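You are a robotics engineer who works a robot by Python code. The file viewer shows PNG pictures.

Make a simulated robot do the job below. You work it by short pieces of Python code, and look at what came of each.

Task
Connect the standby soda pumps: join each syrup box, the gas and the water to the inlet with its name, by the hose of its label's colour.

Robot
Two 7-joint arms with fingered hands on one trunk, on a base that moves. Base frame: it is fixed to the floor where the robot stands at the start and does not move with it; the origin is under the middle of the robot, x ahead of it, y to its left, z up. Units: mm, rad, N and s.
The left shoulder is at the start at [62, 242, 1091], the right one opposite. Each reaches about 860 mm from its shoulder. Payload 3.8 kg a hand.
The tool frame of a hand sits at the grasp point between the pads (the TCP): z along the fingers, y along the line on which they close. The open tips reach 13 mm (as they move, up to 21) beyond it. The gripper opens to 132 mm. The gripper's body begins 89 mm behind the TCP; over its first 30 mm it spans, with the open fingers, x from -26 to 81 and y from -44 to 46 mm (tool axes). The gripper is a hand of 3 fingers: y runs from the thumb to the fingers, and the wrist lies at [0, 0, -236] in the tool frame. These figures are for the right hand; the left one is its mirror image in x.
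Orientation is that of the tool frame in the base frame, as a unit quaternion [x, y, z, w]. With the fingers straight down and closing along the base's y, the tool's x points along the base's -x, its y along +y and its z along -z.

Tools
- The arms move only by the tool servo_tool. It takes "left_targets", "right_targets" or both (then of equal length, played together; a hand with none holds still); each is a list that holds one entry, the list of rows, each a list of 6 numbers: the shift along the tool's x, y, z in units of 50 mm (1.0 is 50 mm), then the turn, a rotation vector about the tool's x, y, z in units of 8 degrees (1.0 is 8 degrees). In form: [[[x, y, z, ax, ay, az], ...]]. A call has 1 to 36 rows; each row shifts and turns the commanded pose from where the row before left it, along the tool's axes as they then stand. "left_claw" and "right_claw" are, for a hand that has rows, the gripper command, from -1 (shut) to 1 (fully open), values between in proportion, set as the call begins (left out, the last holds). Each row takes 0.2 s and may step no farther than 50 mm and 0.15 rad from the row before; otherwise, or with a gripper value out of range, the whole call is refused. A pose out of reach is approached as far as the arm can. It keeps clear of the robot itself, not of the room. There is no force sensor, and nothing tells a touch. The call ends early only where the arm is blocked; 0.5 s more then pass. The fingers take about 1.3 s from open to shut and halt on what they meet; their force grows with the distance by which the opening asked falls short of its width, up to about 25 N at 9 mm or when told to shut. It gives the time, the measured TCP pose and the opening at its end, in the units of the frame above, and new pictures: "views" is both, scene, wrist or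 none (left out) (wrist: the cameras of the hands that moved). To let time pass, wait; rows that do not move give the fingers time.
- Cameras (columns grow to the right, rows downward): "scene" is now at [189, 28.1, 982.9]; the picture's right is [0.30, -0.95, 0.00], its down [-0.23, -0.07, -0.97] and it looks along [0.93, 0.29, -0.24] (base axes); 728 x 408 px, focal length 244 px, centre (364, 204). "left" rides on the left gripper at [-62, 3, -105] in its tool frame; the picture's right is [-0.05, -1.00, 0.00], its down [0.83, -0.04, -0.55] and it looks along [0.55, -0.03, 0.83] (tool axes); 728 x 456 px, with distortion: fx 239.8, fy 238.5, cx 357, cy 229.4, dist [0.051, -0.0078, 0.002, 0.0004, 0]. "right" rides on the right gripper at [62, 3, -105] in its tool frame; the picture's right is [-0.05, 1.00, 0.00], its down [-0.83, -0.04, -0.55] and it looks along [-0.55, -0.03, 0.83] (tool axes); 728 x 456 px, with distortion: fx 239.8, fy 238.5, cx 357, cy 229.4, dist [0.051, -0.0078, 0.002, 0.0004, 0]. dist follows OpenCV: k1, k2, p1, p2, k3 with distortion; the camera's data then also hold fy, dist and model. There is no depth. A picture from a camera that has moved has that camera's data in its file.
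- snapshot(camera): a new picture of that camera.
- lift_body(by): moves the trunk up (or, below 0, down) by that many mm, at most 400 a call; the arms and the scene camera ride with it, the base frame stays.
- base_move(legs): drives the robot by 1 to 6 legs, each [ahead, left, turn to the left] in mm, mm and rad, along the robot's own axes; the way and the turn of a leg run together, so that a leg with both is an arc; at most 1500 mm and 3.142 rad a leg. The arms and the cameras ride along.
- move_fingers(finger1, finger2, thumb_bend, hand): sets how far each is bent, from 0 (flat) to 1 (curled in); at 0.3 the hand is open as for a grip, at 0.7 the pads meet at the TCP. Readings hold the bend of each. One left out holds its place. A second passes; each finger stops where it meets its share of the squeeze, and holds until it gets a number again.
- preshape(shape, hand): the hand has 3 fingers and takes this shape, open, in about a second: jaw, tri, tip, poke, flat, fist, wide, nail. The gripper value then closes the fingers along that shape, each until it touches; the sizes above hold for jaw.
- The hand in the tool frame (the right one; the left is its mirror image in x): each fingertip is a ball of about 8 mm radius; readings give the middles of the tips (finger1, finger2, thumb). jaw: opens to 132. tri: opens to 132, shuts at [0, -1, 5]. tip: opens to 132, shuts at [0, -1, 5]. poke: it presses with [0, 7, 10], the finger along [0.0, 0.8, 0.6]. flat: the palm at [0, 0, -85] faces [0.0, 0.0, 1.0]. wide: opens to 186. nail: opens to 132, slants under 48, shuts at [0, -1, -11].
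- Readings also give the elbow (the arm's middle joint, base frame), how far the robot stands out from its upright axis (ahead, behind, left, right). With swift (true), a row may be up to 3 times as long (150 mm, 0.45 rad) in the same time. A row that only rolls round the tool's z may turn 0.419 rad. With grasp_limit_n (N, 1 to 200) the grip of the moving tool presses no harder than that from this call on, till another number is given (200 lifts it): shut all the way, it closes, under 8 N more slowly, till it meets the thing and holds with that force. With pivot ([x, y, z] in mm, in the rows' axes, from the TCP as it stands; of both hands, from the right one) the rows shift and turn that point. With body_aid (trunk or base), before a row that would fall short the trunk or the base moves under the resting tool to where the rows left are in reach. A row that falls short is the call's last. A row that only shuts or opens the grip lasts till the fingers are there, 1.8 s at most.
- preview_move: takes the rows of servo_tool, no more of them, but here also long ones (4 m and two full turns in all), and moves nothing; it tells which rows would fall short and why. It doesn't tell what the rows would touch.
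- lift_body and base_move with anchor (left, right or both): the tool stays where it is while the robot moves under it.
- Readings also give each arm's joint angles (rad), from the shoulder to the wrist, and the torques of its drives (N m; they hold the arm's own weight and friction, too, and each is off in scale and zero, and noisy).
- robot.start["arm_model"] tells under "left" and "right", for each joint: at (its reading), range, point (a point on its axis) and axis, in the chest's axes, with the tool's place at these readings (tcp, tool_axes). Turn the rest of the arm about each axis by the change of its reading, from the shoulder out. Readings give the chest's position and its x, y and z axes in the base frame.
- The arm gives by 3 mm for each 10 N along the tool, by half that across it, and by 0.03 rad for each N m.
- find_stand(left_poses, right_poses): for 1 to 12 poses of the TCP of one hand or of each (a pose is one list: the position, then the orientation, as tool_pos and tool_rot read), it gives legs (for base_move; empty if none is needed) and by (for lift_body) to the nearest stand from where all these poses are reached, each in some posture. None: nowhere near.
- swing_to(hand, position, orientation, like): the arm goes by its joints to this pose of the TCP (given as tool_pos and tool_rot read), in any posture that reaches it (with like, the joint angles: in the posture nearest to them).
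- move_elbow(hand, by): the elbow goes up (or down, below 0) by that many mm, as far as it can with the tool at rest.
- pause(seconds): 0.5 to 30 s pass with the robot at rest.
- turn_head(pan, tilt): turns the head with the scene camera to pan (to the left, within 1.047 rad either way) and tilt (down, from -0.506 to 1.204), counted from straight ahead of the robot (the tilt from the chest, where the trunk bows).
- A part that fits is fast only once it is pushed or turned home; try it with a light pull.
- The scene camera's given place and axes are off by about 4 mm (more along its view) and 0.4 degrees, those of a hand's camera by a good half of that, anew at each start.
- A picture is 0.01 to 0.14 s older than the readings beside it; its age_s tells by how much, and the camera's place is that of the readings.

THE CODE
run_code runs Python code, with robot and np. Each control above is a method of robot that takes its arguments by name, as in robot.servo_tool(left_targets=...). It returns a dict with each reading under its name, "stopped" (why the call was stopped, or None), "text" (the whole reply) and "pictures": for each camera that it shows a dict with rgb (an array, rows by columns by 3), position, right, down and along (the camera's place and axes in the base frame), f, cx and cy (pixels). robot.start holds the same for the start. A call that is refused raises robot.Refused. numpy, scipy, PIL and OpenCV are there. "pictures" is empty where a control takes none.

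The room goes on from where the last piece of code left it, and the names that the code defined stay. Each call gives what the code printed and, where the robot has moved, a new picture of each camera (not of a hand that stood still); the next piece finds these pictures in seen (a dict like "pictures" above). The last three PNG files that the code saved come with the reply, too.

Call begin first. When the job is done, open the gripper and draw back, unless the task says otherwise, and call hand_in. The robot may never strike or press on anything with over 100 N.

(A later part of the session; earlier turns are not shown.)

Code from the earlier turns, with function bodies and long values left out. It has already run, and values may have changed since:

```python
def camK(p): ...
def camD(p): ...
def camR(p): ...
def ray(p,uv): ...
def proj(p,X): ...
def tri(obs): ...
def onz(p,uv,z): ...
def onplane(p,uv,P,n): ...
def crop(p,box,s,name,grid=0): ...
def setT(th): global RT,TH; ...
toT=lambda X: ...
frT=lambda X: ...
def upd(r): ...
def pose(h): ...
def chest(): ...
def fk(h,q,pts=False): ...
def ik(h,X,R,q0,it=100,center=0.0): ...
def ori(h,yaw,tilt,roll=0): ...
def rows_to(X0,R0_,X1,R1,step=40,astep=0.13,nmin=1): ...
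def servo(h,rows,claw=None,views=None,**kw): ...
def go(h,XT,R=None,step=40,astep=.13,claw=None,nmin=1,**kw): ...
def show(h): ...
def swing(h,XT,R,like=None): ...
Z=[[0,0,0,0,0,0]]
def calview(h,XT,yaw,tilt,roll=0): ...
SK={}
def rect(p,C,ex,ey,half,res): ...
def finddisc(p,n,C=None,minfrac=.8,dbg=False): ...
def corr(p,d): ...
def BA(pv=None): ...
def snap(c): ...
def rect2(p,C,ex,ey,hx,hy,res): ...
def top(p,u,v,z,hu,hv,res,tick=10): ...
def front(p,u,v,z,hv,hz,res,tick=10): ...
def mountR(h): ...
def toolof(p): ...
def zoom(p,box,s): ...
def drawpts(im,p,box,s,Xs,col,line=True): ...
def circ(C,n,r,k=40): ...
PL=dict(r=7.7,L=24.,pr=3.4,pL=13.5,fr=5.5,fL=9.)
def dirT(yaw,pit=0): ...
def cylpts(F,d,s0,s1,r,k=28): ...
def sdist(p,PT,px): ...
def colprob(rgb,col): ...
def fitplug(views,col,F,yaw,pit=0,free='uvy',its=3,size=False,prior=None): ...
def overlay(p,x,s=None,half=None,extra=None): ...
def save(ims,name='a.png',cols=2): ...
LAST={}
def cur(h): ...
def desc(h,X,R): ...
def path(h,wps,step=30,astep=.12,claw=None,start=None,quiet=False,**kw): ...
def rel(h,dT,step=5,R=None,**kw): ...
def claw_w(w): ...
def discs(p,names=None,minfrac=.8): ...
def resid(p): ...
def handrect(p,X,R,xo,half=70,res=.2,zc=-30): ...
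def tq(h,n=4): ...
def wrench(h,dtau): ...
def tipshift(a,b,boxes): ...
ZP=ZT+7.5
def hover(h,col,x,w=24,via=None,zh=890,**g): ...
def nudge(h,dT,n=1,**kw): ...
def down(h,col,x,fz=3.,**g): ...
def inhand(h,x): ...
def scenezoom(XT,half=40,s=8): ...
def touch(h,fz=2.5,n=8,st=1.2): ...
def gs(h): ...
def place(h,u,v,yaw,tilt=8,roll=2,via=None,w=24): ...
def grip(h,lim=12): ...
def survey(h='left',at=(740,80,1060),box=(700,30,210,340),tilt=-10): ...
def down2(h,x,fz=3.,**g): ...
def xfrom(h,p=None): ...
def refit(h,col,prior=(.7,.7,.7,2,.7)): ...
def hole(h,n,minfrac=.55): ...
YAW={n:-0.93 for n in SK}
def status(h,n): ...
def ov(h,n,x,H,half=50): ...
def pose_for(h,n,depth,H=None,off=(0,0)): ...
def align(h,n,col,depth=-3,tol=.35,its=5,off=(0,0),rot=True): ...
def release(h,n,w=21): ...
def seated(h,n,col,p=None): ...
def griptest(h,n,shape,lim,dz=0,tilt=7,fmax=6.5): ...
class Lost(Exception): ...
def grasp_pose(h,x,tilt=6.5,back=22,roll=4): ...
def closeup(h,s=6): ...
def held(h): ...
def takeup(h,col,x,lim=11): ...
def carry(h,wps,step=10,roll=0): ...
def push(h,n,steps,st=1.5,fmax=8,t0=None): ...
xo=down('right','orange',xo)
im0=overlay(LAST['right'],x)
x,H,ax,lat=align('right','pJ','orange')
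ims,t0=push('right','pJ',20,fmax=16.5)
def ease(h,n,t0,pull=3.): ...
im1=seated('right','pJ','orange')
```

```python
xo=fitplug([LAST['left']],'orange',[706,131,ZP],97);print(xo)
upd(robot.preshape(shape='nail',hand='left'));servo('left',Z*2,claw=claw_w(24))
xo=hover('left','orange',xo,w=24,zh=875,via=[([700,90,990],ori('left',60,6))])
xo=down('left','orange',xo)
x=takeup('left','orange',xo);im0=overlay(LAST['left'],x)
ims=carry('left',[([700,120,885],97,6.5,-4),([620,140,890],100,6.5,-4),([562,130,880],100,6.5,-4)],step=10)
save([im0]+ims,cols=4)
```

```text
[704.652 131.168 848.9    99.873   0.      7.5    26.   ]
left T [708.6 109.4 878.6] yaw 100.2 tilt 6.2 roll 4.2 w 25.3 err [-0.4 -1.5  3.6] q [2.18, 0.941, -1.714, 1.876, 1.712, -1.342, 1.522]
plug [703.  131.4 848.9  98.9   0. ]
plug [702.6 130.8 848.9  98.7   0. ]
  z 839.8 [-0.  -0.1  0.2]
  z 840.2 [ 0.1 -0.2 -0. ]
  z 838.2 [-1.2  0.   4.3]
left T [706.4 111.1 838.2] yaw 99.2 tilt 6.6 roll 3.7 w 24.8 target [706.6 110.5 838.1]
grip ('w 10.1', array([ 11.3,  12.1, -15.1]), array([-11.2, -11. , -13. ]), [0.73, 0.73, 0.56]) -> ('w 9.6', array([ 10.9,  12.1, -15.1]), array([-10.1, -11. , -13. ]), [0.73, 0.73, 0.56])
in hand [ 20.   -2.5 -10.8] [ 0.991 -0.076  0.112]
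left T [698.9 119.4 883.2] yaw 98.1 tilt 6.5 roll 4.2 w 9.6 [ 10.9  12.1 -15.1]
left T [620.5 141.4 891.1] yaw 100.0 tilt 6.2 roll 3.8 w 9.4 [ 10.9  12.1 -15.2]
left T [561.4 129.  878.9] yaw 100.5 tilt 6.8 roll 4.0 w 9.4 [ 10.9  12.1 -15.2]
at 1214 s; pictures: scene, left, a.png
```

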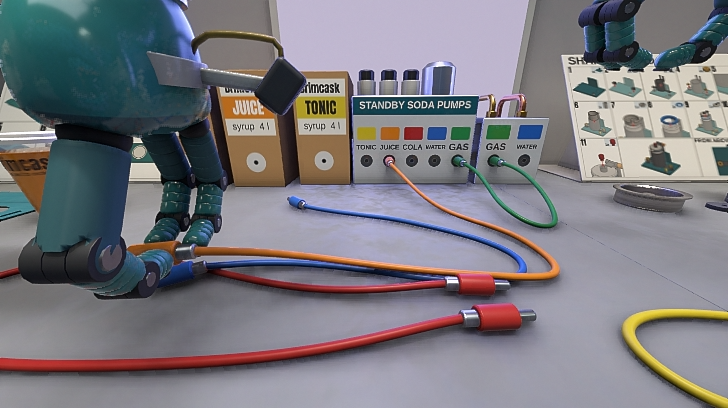

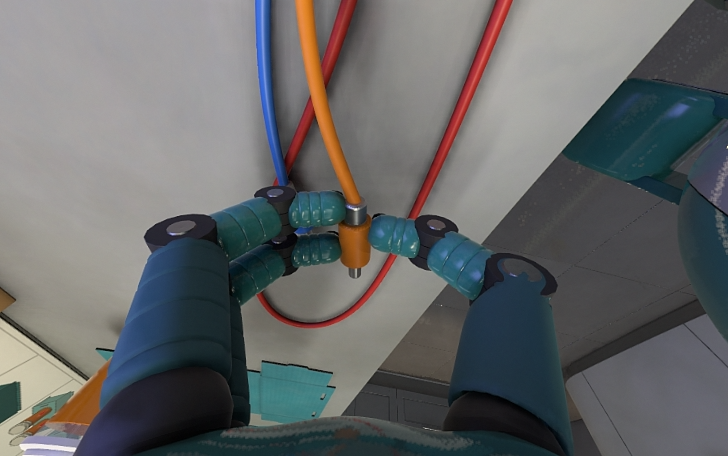

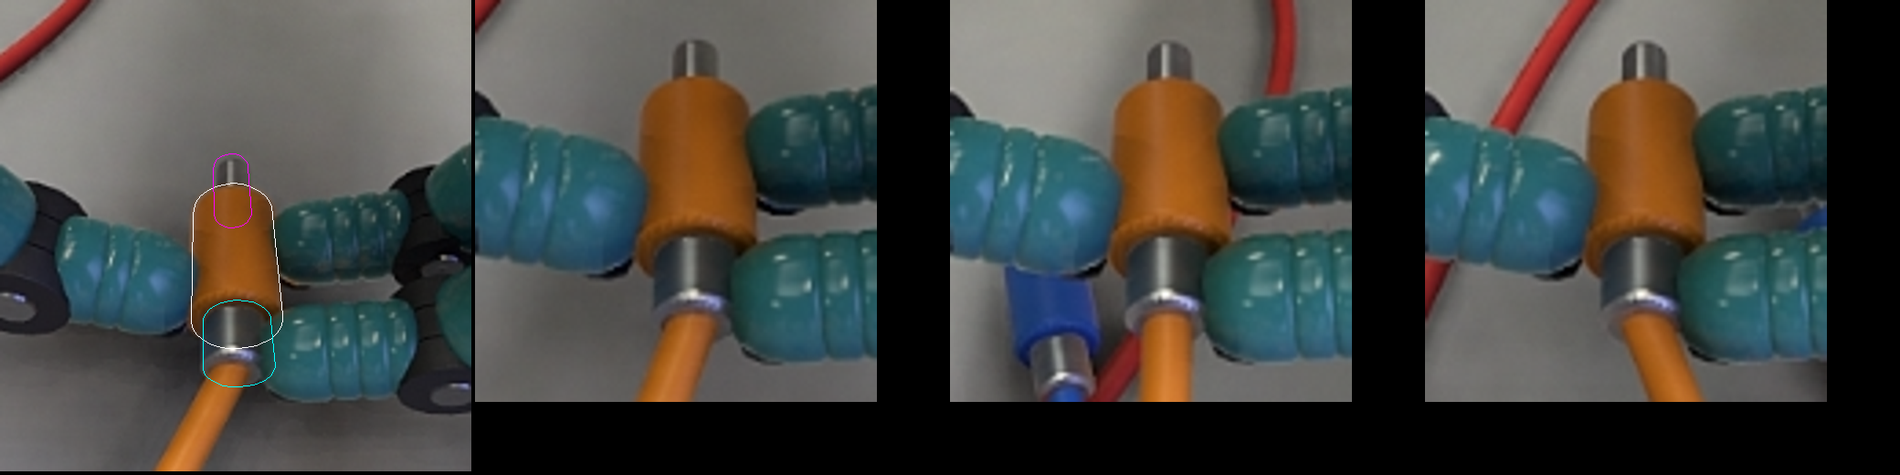

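```python
R=ori('left',100,6.5,-4)
path('left',[([560,128,855],R,6),([560,128,844],R,3)],quiet=True)
servo('left',Z*3,claw=claw_w(21));upd(robot.pause(seconds=.5));cur('left');nudge('left',[5,0,50],6)
save([survey(at=(670,40,1080),box=(680,0,220,330))])
```

```text
at 1225 s; pictures: scene, left, a.png
```

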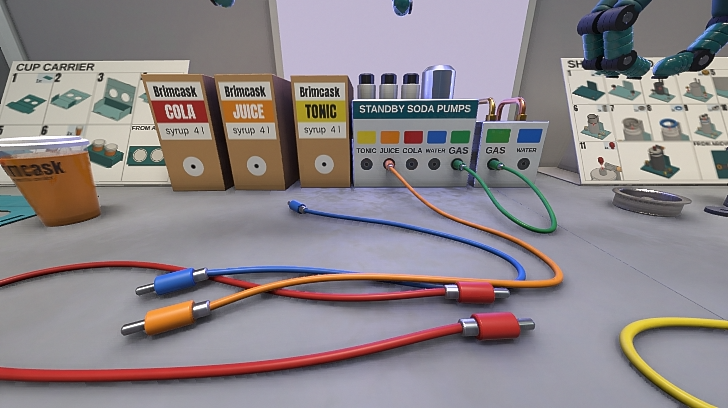

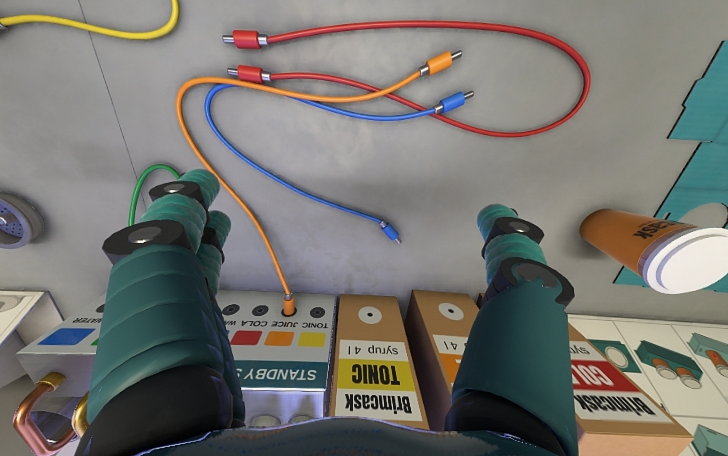

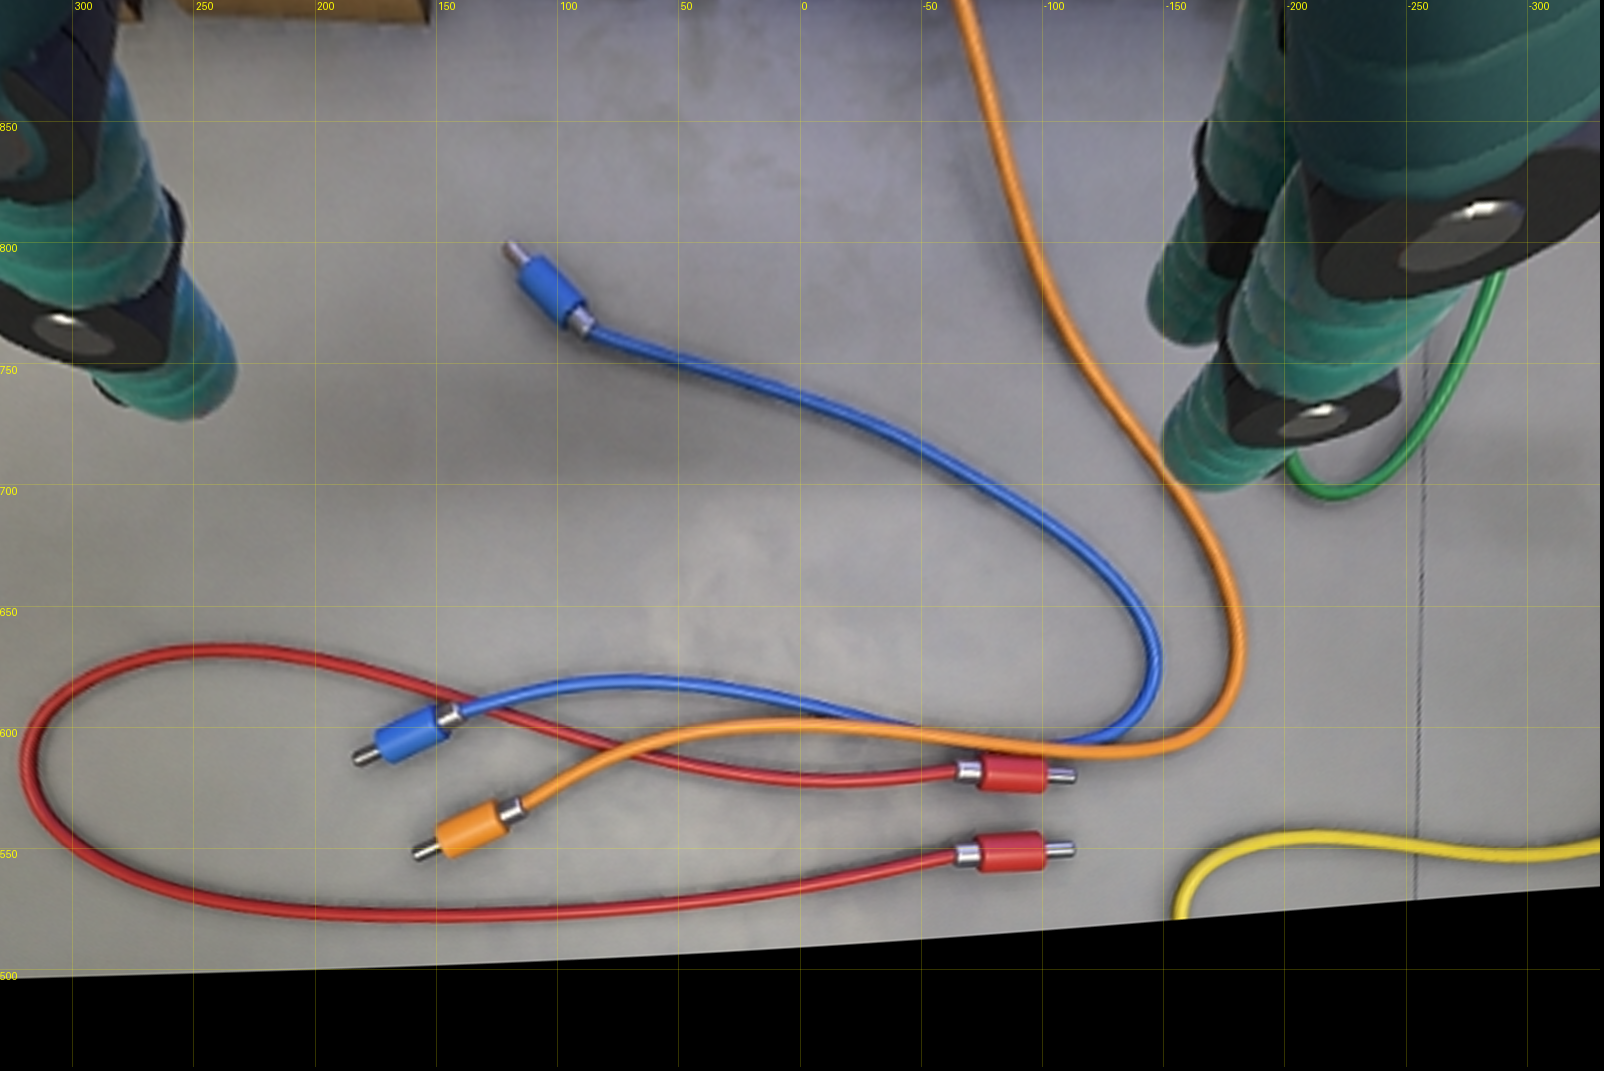

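```python
xb=fitplug([LAST['left']],'blue',[590,174,ZP],115);print(xb)
path('left',[([660,250,1090],ori('left',0,5)),([620,440,1100],ori('left',0,10))],claw=claw_w(24),quiet=True)
upd(robot.preshape(shape='jaw',hand='right'));servo('right',Z*2,claw=claw_w(20))
G0=dict(tilt=0,back=14,roll=0)
xb=hover('right','blue',xb,w=20,via=[([660,-50,1000],ori('right',60,0))],**G0)
save([overlay(LAST['right'],xb),top(LAST['right'],595,160,ZP,70,70,.22,10)])
```

```text
[592.235 171.536 848.9   115.158   0.      7.5    26.   ]
right T [598.2 156.6 885.2] yaw 115.3 tilt 0.1 roll 0.2 w 21.4 err [ 0.  -2.3 -4.8] q [2.002, 0.222, -1.276, 1.534, 1.566, -1.59, -1.85]
plug [590.3 173.2 848.9 115.4   0. ]
at 1239 s; pictures: scene, right, left, a.png
```

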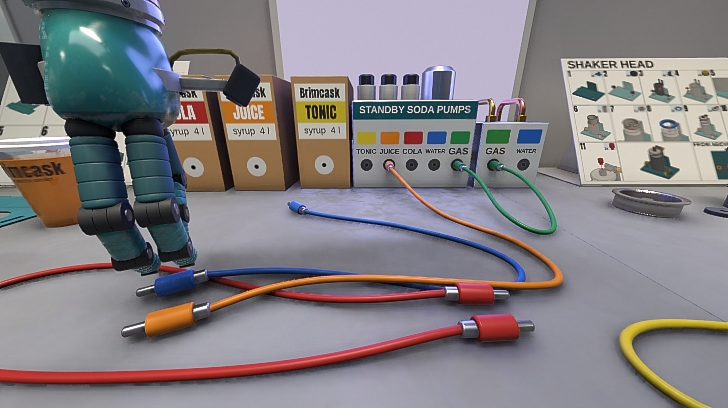

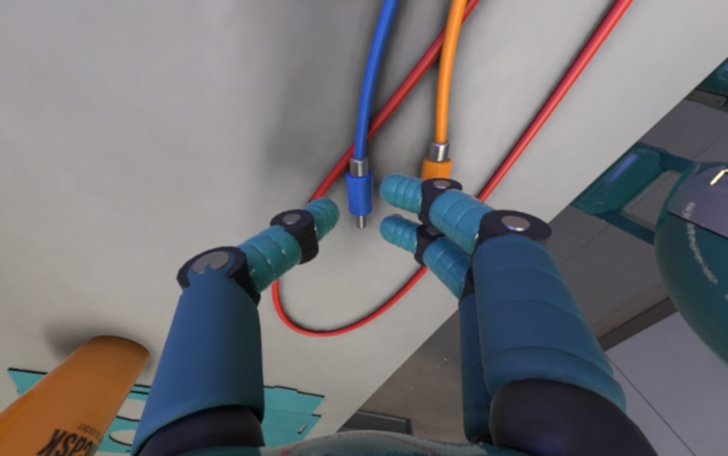

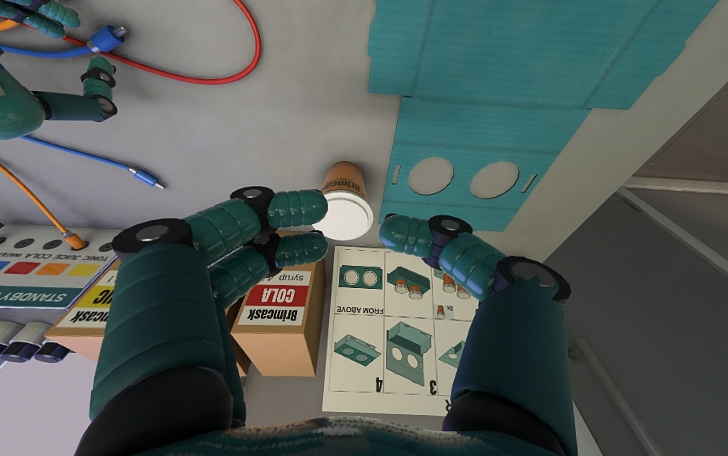

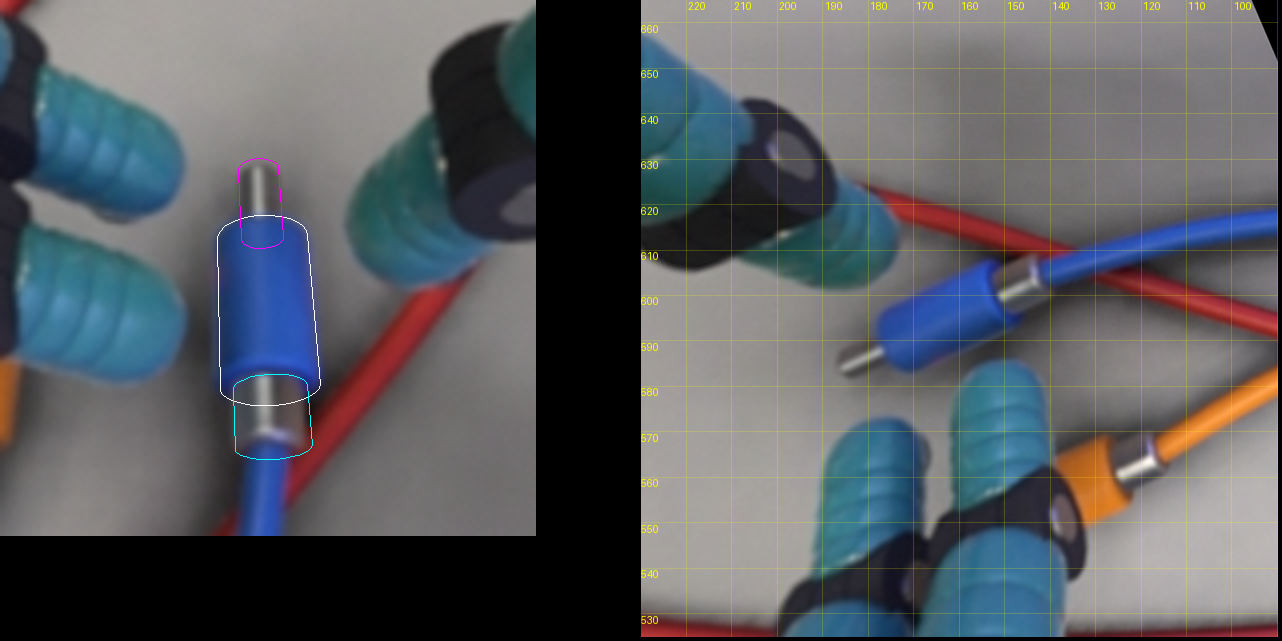

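```python
xb2=xb.copy();xb2[:2]+=np.array([-.906,-.423])*1.0
down2('right',xb2,**dict(tilt=0,back=13,roll=0))
im0=closeup('right');ok=grip('right',10);im1=closeup('right')
save([im0,im1])
```

```text
z 859.1 [0.6 0.1 1.1]
  z 859.0 [ 0.5 -0.7  3.3]
right T [597.8 161.5 859. ] yaw 115.1 tilt 0.0 roll -0.1 w 20.7 target [595.  161.1 854.6]
grip ('w 13.4', array([ 13.3,   8.3, -17.7]), array([4.9, 5.3, 4.7]), [0.67, 0.7, 0.64]) -> ('w 11.2', array([ 11.7,   7.5, -16. ]), array([4.8, 5. , 3.3]), [0.68, 0.7, 0.65])
at 1254 s; pictures: scene, right, a.png
```

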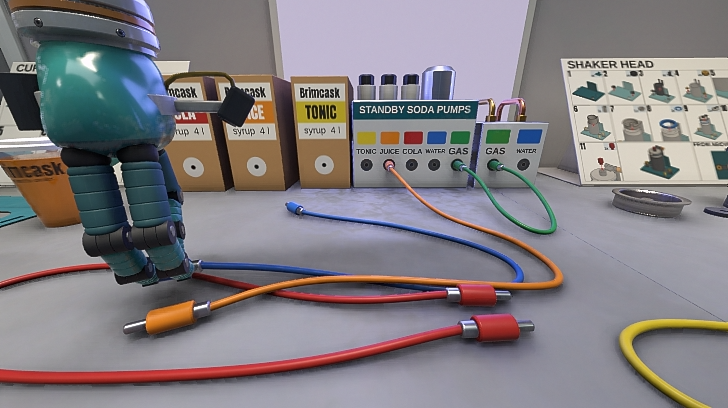

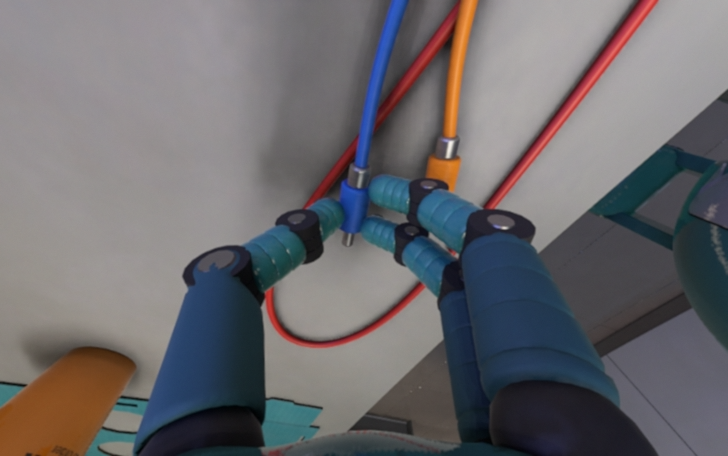

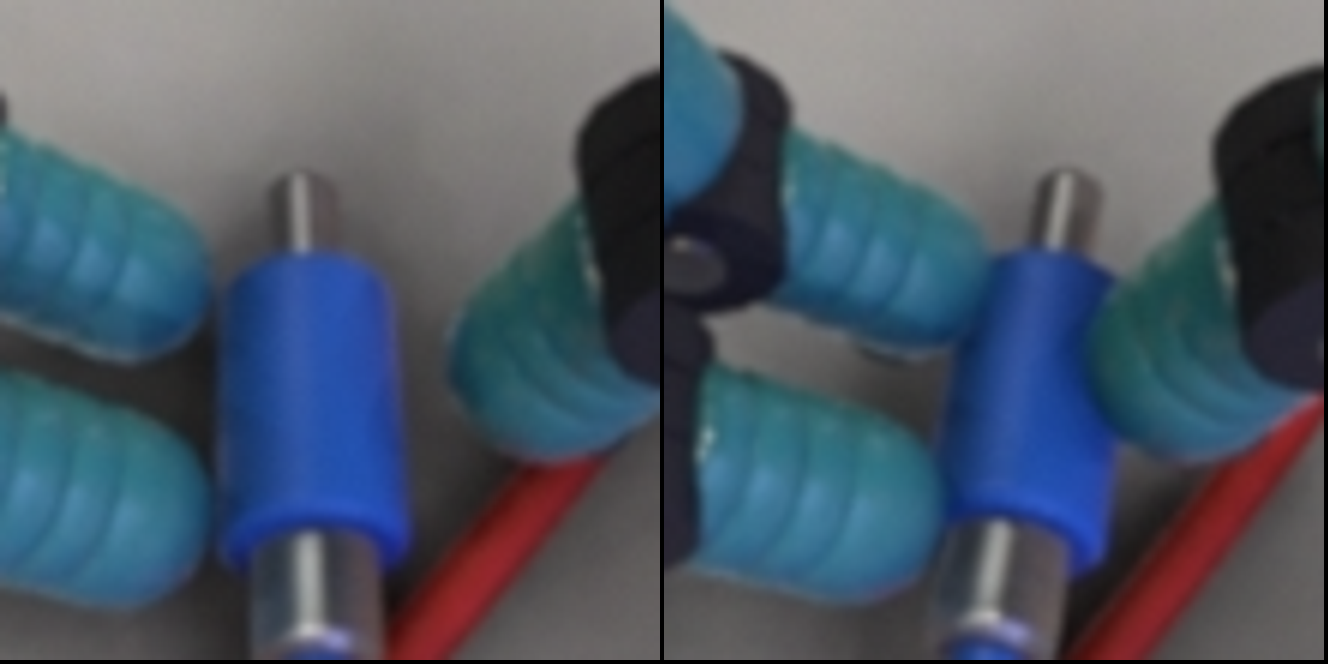

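```python
import inspect
print(cur('right'))
p=snap('right'); s=snap('scene'); l=snap('left')
from PIL import Image
Image.fromarray(p['rgb']).resize((1456,912)).save('r.png')
Image.fromarray(s['rgb']).resize((1456,816)).save('s.png')
```

```text
(array([518.513, 336.548, 871.483]), array([[ 0.683, -0.73 , -0.004],
       [-0.73 , -0.683, -0.002],
       [-0.002,  0.004, -1.   ]]))
at 1254 s; pictures: r.png, s.png
```

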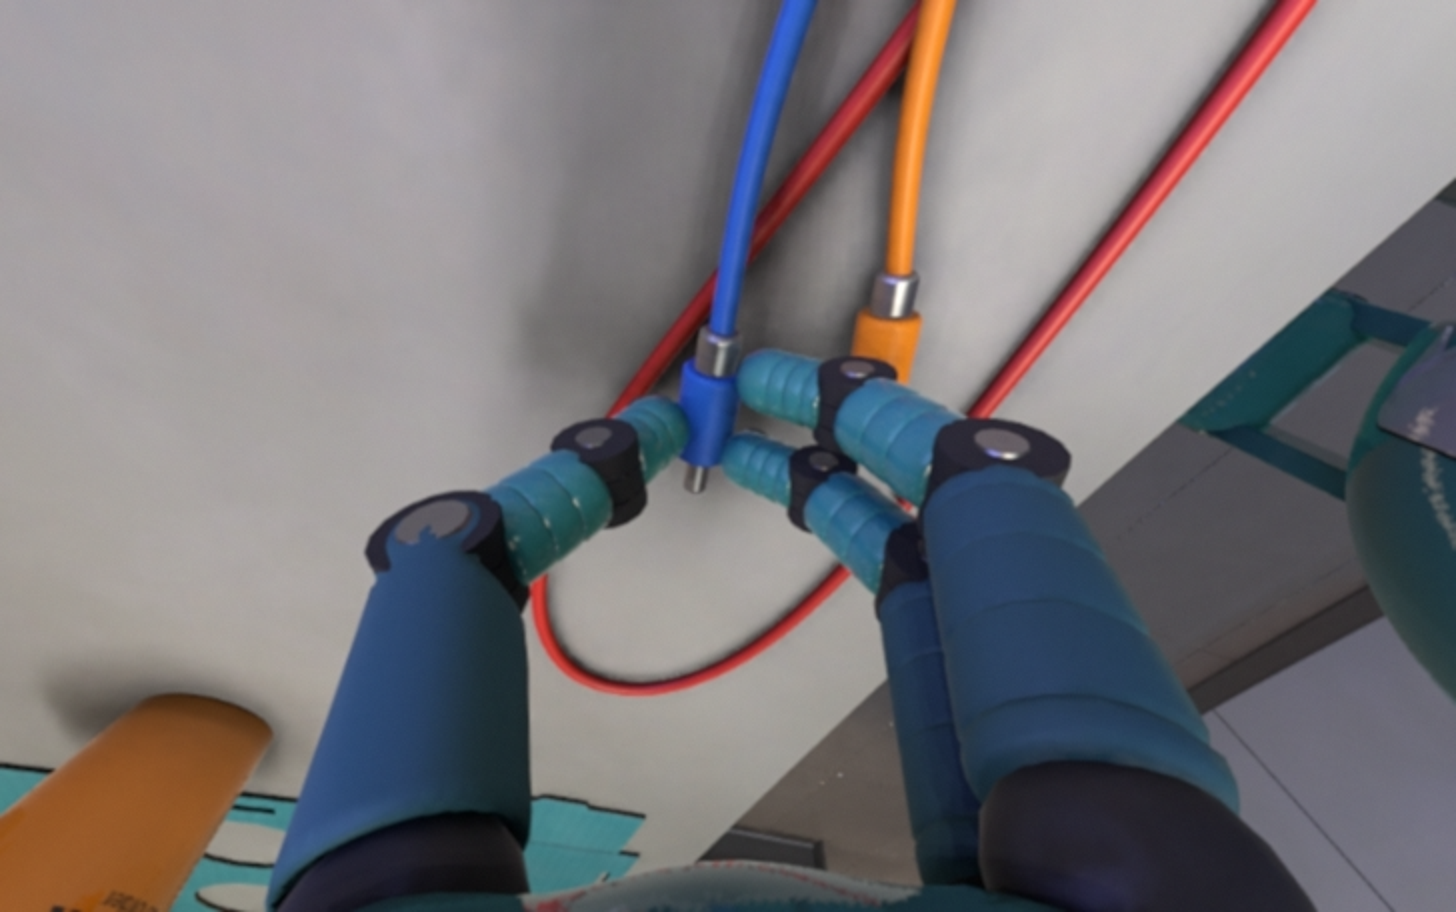

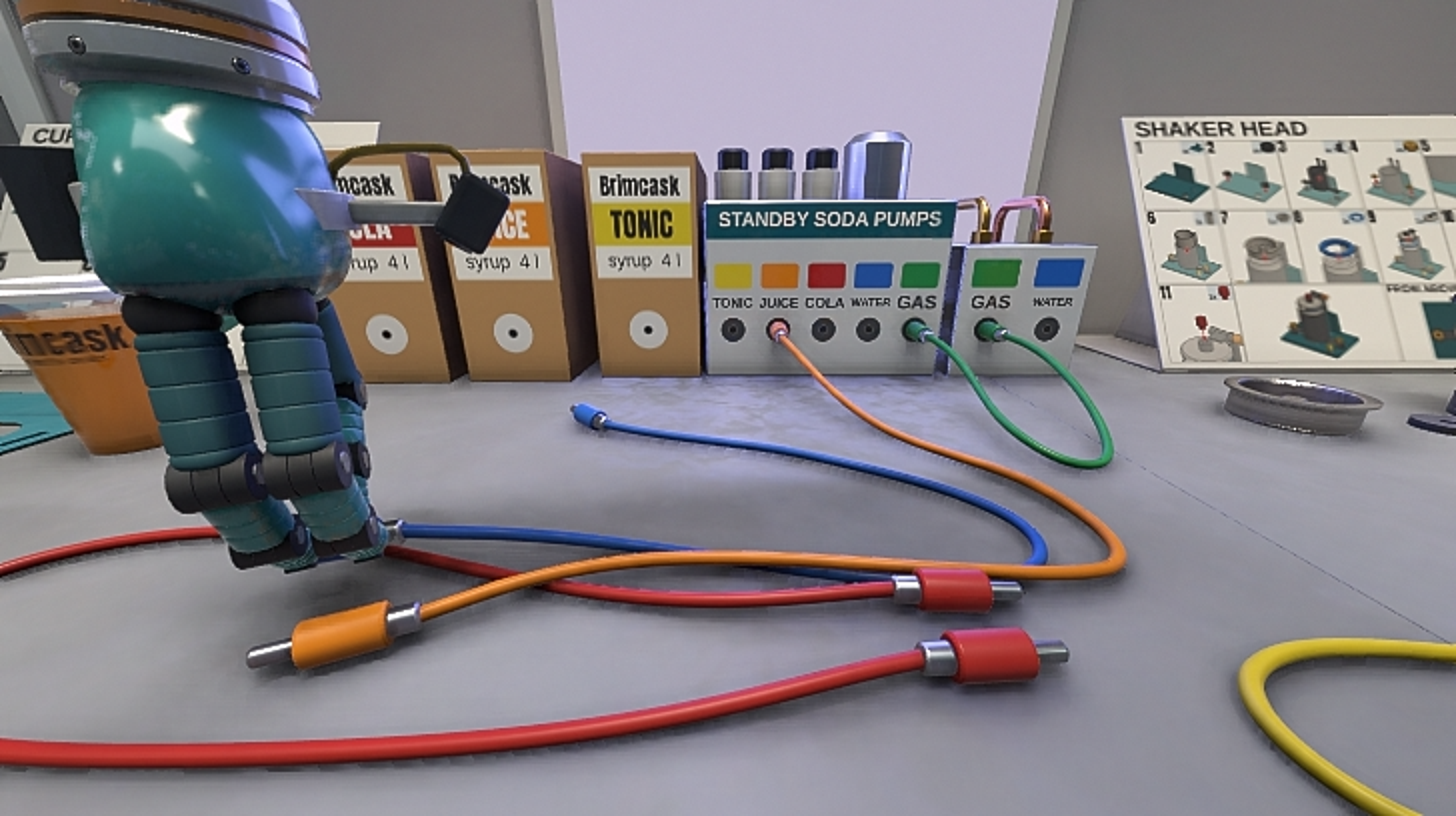

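```python
h='right'
try:
    ims=carry(h,[([615,158,874],112,0,0),([645,152,872],106,0,0),([672,142,868],98,0,0),([692,132,864],90,0,0)],step=6)
    save(ims,cols=4)
except Lost: print('lost')
```

```text
right T [614.3 158.3 874.8] yaw 112.1 tilt -0.1 roll -0.1 w 0.0 [ 2.1  2.4 -5.1]
lost
at 1256 s; pictures: scene, right, a.png
```

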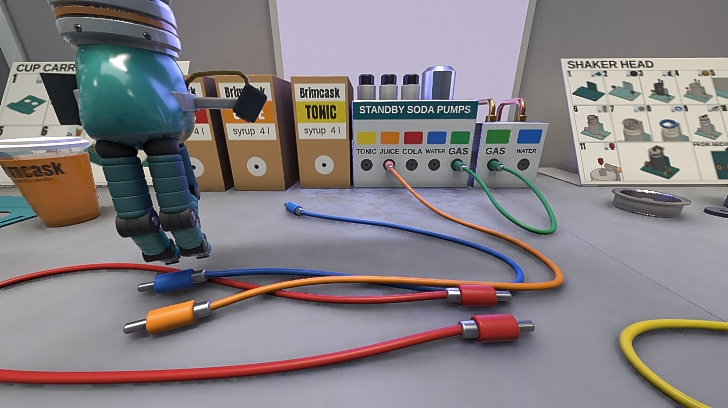

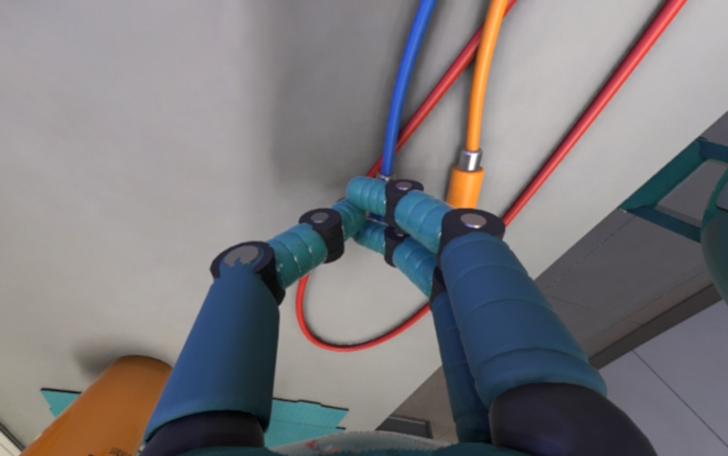

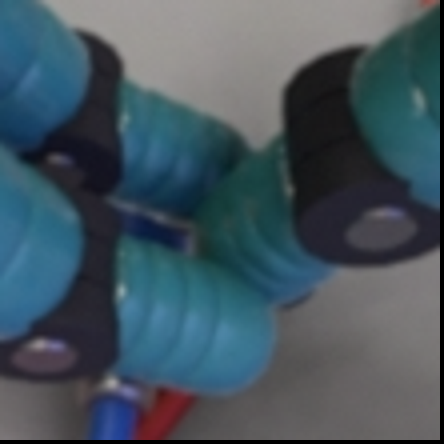

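```python
h='right'
servo(h,Z*3,claw=claw_w(50))
rel(h,[0,0,40],step=10,quiet=True)
path(h,[([605,150,940],ori(h,100,0))],claw=claw_w(70))
p=LAST[h]
save([top(p,610,110,ZP,110,130,.25,10)],'a.png')
x=fitplug([p],'blue',[603,178,ZP],100);print(x)
xo=fitplug([p],'orange',[553,147,ZP],115);print(xo)
save([overlay(p,x),overlay(p,xo)],'b.png')
```

```text
right T [604.7 149.8 940.2] yaw 99.9 tilt 0.1 roll 0.2 w 68.0 err [-0.3 -0.2  0.2] q [2.08, 0.257, -1.173, 1.531, 1.635, -1.693, -1.595]
[596.104 175.917 848.9   106.097   0.      7.5    26.   ]
[554.305 149.103 848.9   112.717   0.      7.5    26.   ]
at 1260 s; pictures: scene, right, a.png, b.png
```

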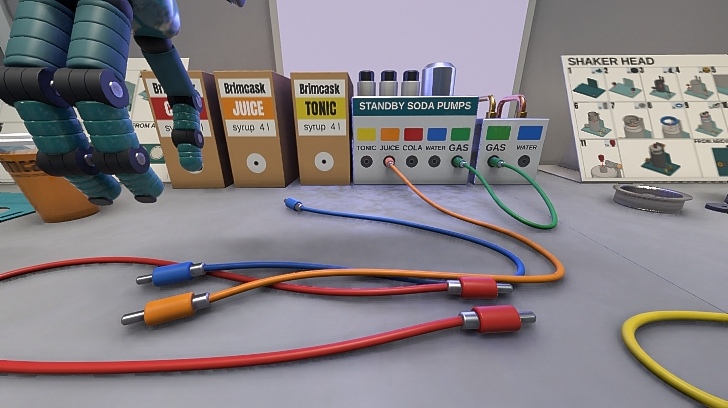

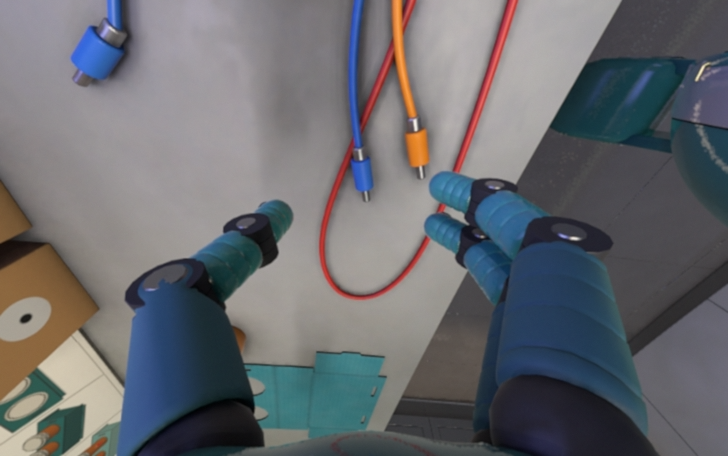

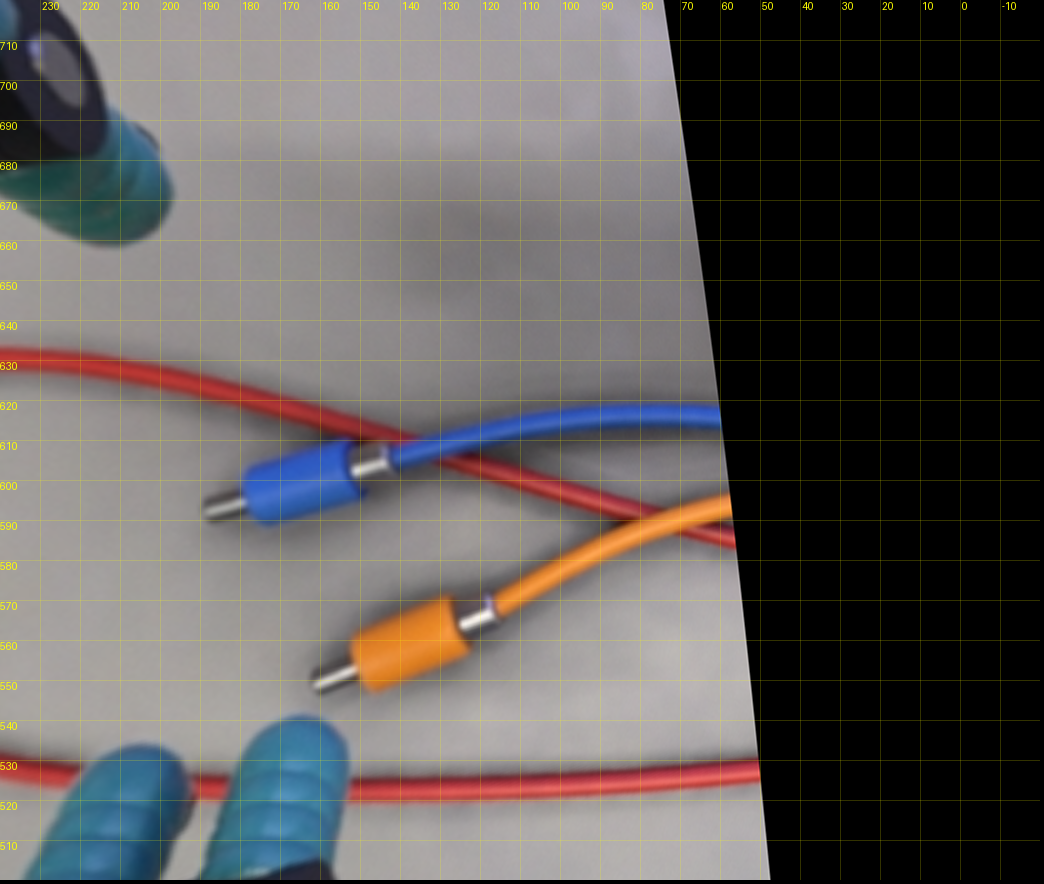

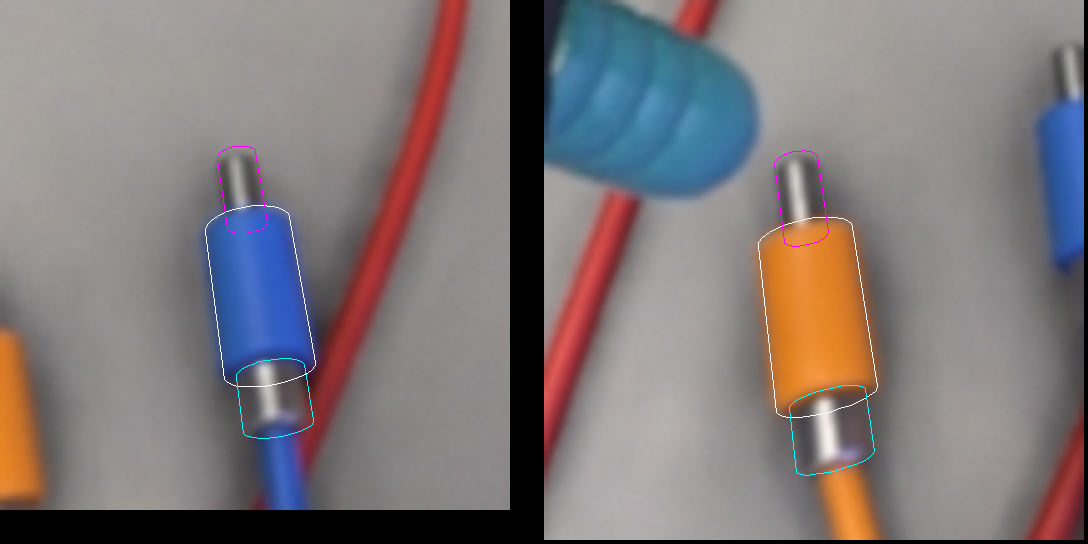

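```python
h='right'
R=ori(h,90,0)
path(h,[([585,235,920],R),([585,235,880],R,10)],claw=claw_w(4))
print(gs(h))
path(h,[([585,235,858],R,5)])
X,F=touch(h,fz=2.0,n=5,st=1.0);print(X,F)
nudge(h,[0,0,1.2])
z0=toT(toolof(LAST[h])[0])[2];print(z0)
ims=[]
for u in (615,645):
    path(h,[([u,232,z0],R,6)]);ims.append(LAST[h]['rgb'])
save(ims)
```

```text
right T [582.7 238.3 878.7] yaw 89.8 tilt -0.3 roll -0.2 w 5.0 err [-2.3  3.3 -1.3] q [2.112, -0.031, -1.269, 1.208, 1.569, -1.587, -1.461]
('w 5.0', array([ 10.1,  10.9, -11.9]), array([5.1, 4.6, 3.6]), [0.69, 0.69, 0.68])
right T [586.6 230.5 858.2] yaw 90.5 tilt 0.2 roll -0.3 w 5.0 err [ 1.6 -4.5  0.2] q [2.066, -0.016, -1.293, 1.239, 1.539, -1.555, -1.466]
[586.774 233.128 855.139] [ 0.045  0.249 -0.344]
856.1561505466399
right T [615.5 231.3 857. ] yaw 90.0 tilt -0.0 roll 0.2 w 5.1 err [ 0.5 -0.7  0.8] q [2.061, -0.026, -1.29, 1.126, 1.536, -1.56, -1.564]
right T [643.2 232.4 856.9] yaw 90.1 tilt -0.0 roll 0.3 w 5.2 err [-1.8  0.4  0.8] q [2.061, -0.051, -1.295, 0.986, 1.543, -1.548, -1.682]
at 1285 s; pictures: scene, right, a.png
```

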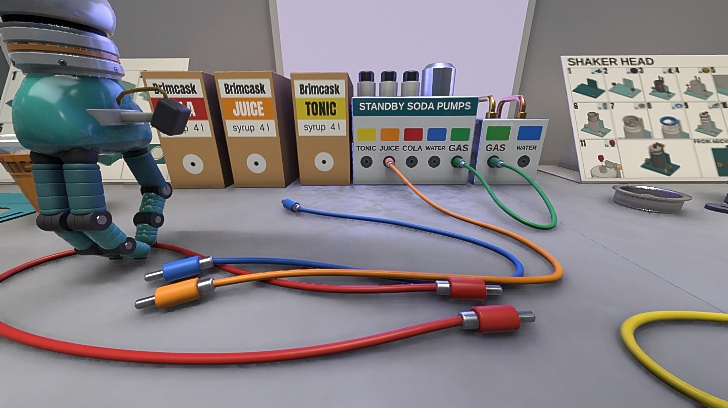

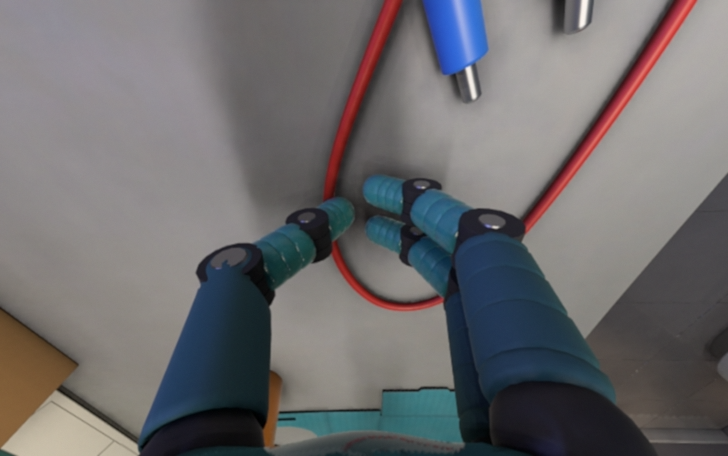

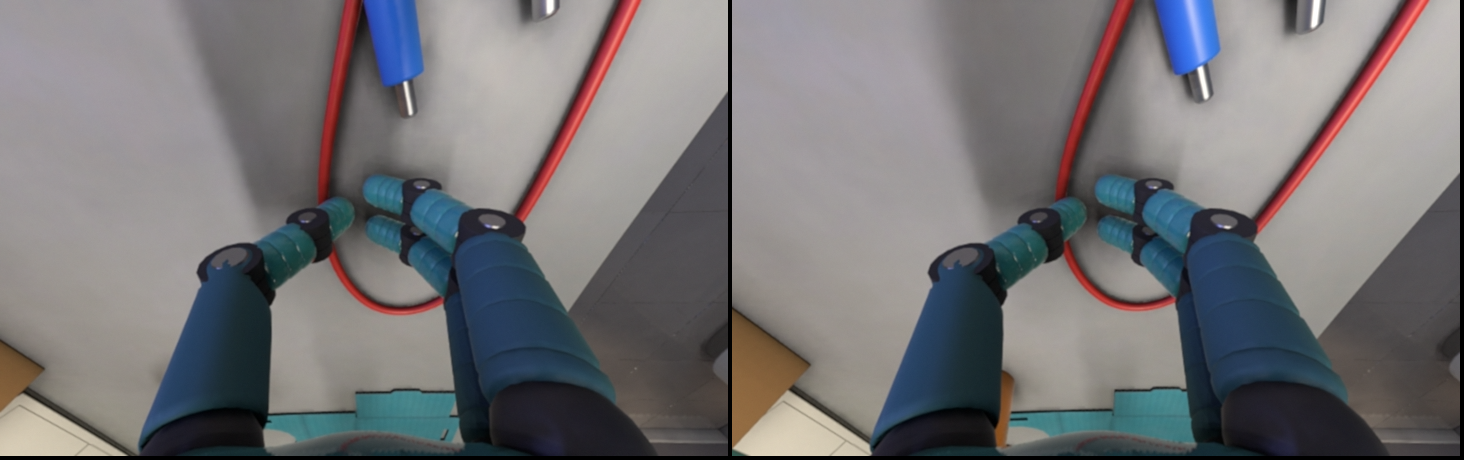

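```python
h='right'
rel(h,[-6,0,40],step=8,quiet=True)
path(h,[([620,110,975],ori(h,95,0))],claw=claw_w(110))
p=LAST[h]
save([top(p,620,150,ZP,130,170,.3,10)],'a.png')
```

```text
right T [618.  109.7 975.1] yaw 94.9 tilt -0.2 roll -0.3 w 107.7 err [-2.  -0.3  0.1] q [2.107, 0.391, -1.131, 1.621, 1.7, -1.742, -1.522]
at 1289 s; pictures: scene, right, a.png
```

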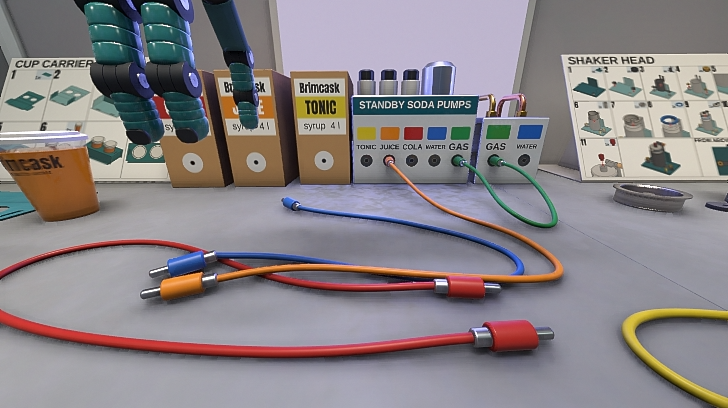

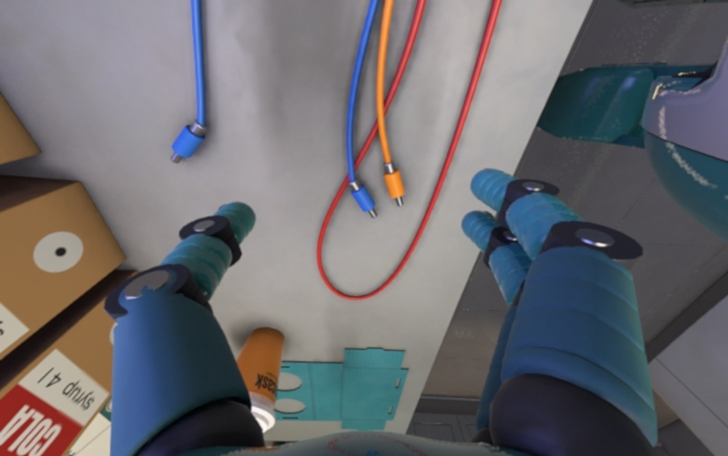

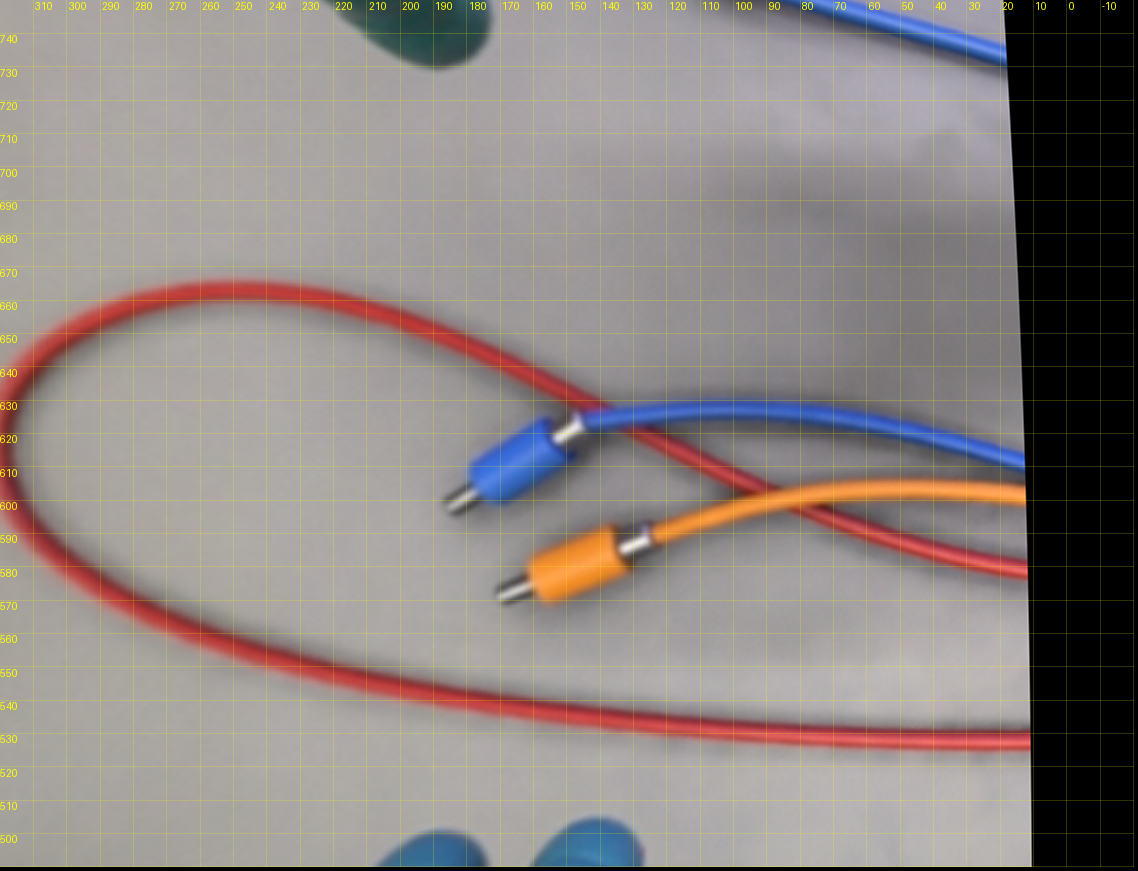

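```python
h='right'
x=fitplug([LAST[h]],'blue',[604,176,ZP],122);print(x[:5])
G0=dict(tilt=0,roll=0,back=18)
x=hover(h,'blue',x,w=21,zh=885,**G0)
ims=[overlay(LAST[h],x),closeup(h,4)]
x=down(h,'blue',x,fz=2.5,**G0)
ims+=[closeup(h,4),scenezoom(x[:3],50,5)]
save(ims)
```

```text
[604.939 174.084 848.9   122.552   0.   ]
right T [618.  160.4 883.9] yaw 122.7 tilt 0.2 roll 0.1 w 20.4 err [ 3.4  1.5 -1.1] q [2.0, 0.213, -1.241, 1.475, 1.543, -1.623, -2.035]
plug [605.8 172.4 848.9 121.7   0. ]
plug [605.1 172.3 848.9 122.2   0. ]
  z 854.9 [0.1 0.1 0.5]
  z 854.2 [ 0.1 -0.2  2.2]
  z 854.2 [ 0.2 -1.   6.3]
right T [611.1 157.5 854.2] yaw 121.5 tilt 0.2 roll 0.1 w 21.1 target [614.5 157.  854.6]
at 1305 s; pictures: scene, right, a.png
```

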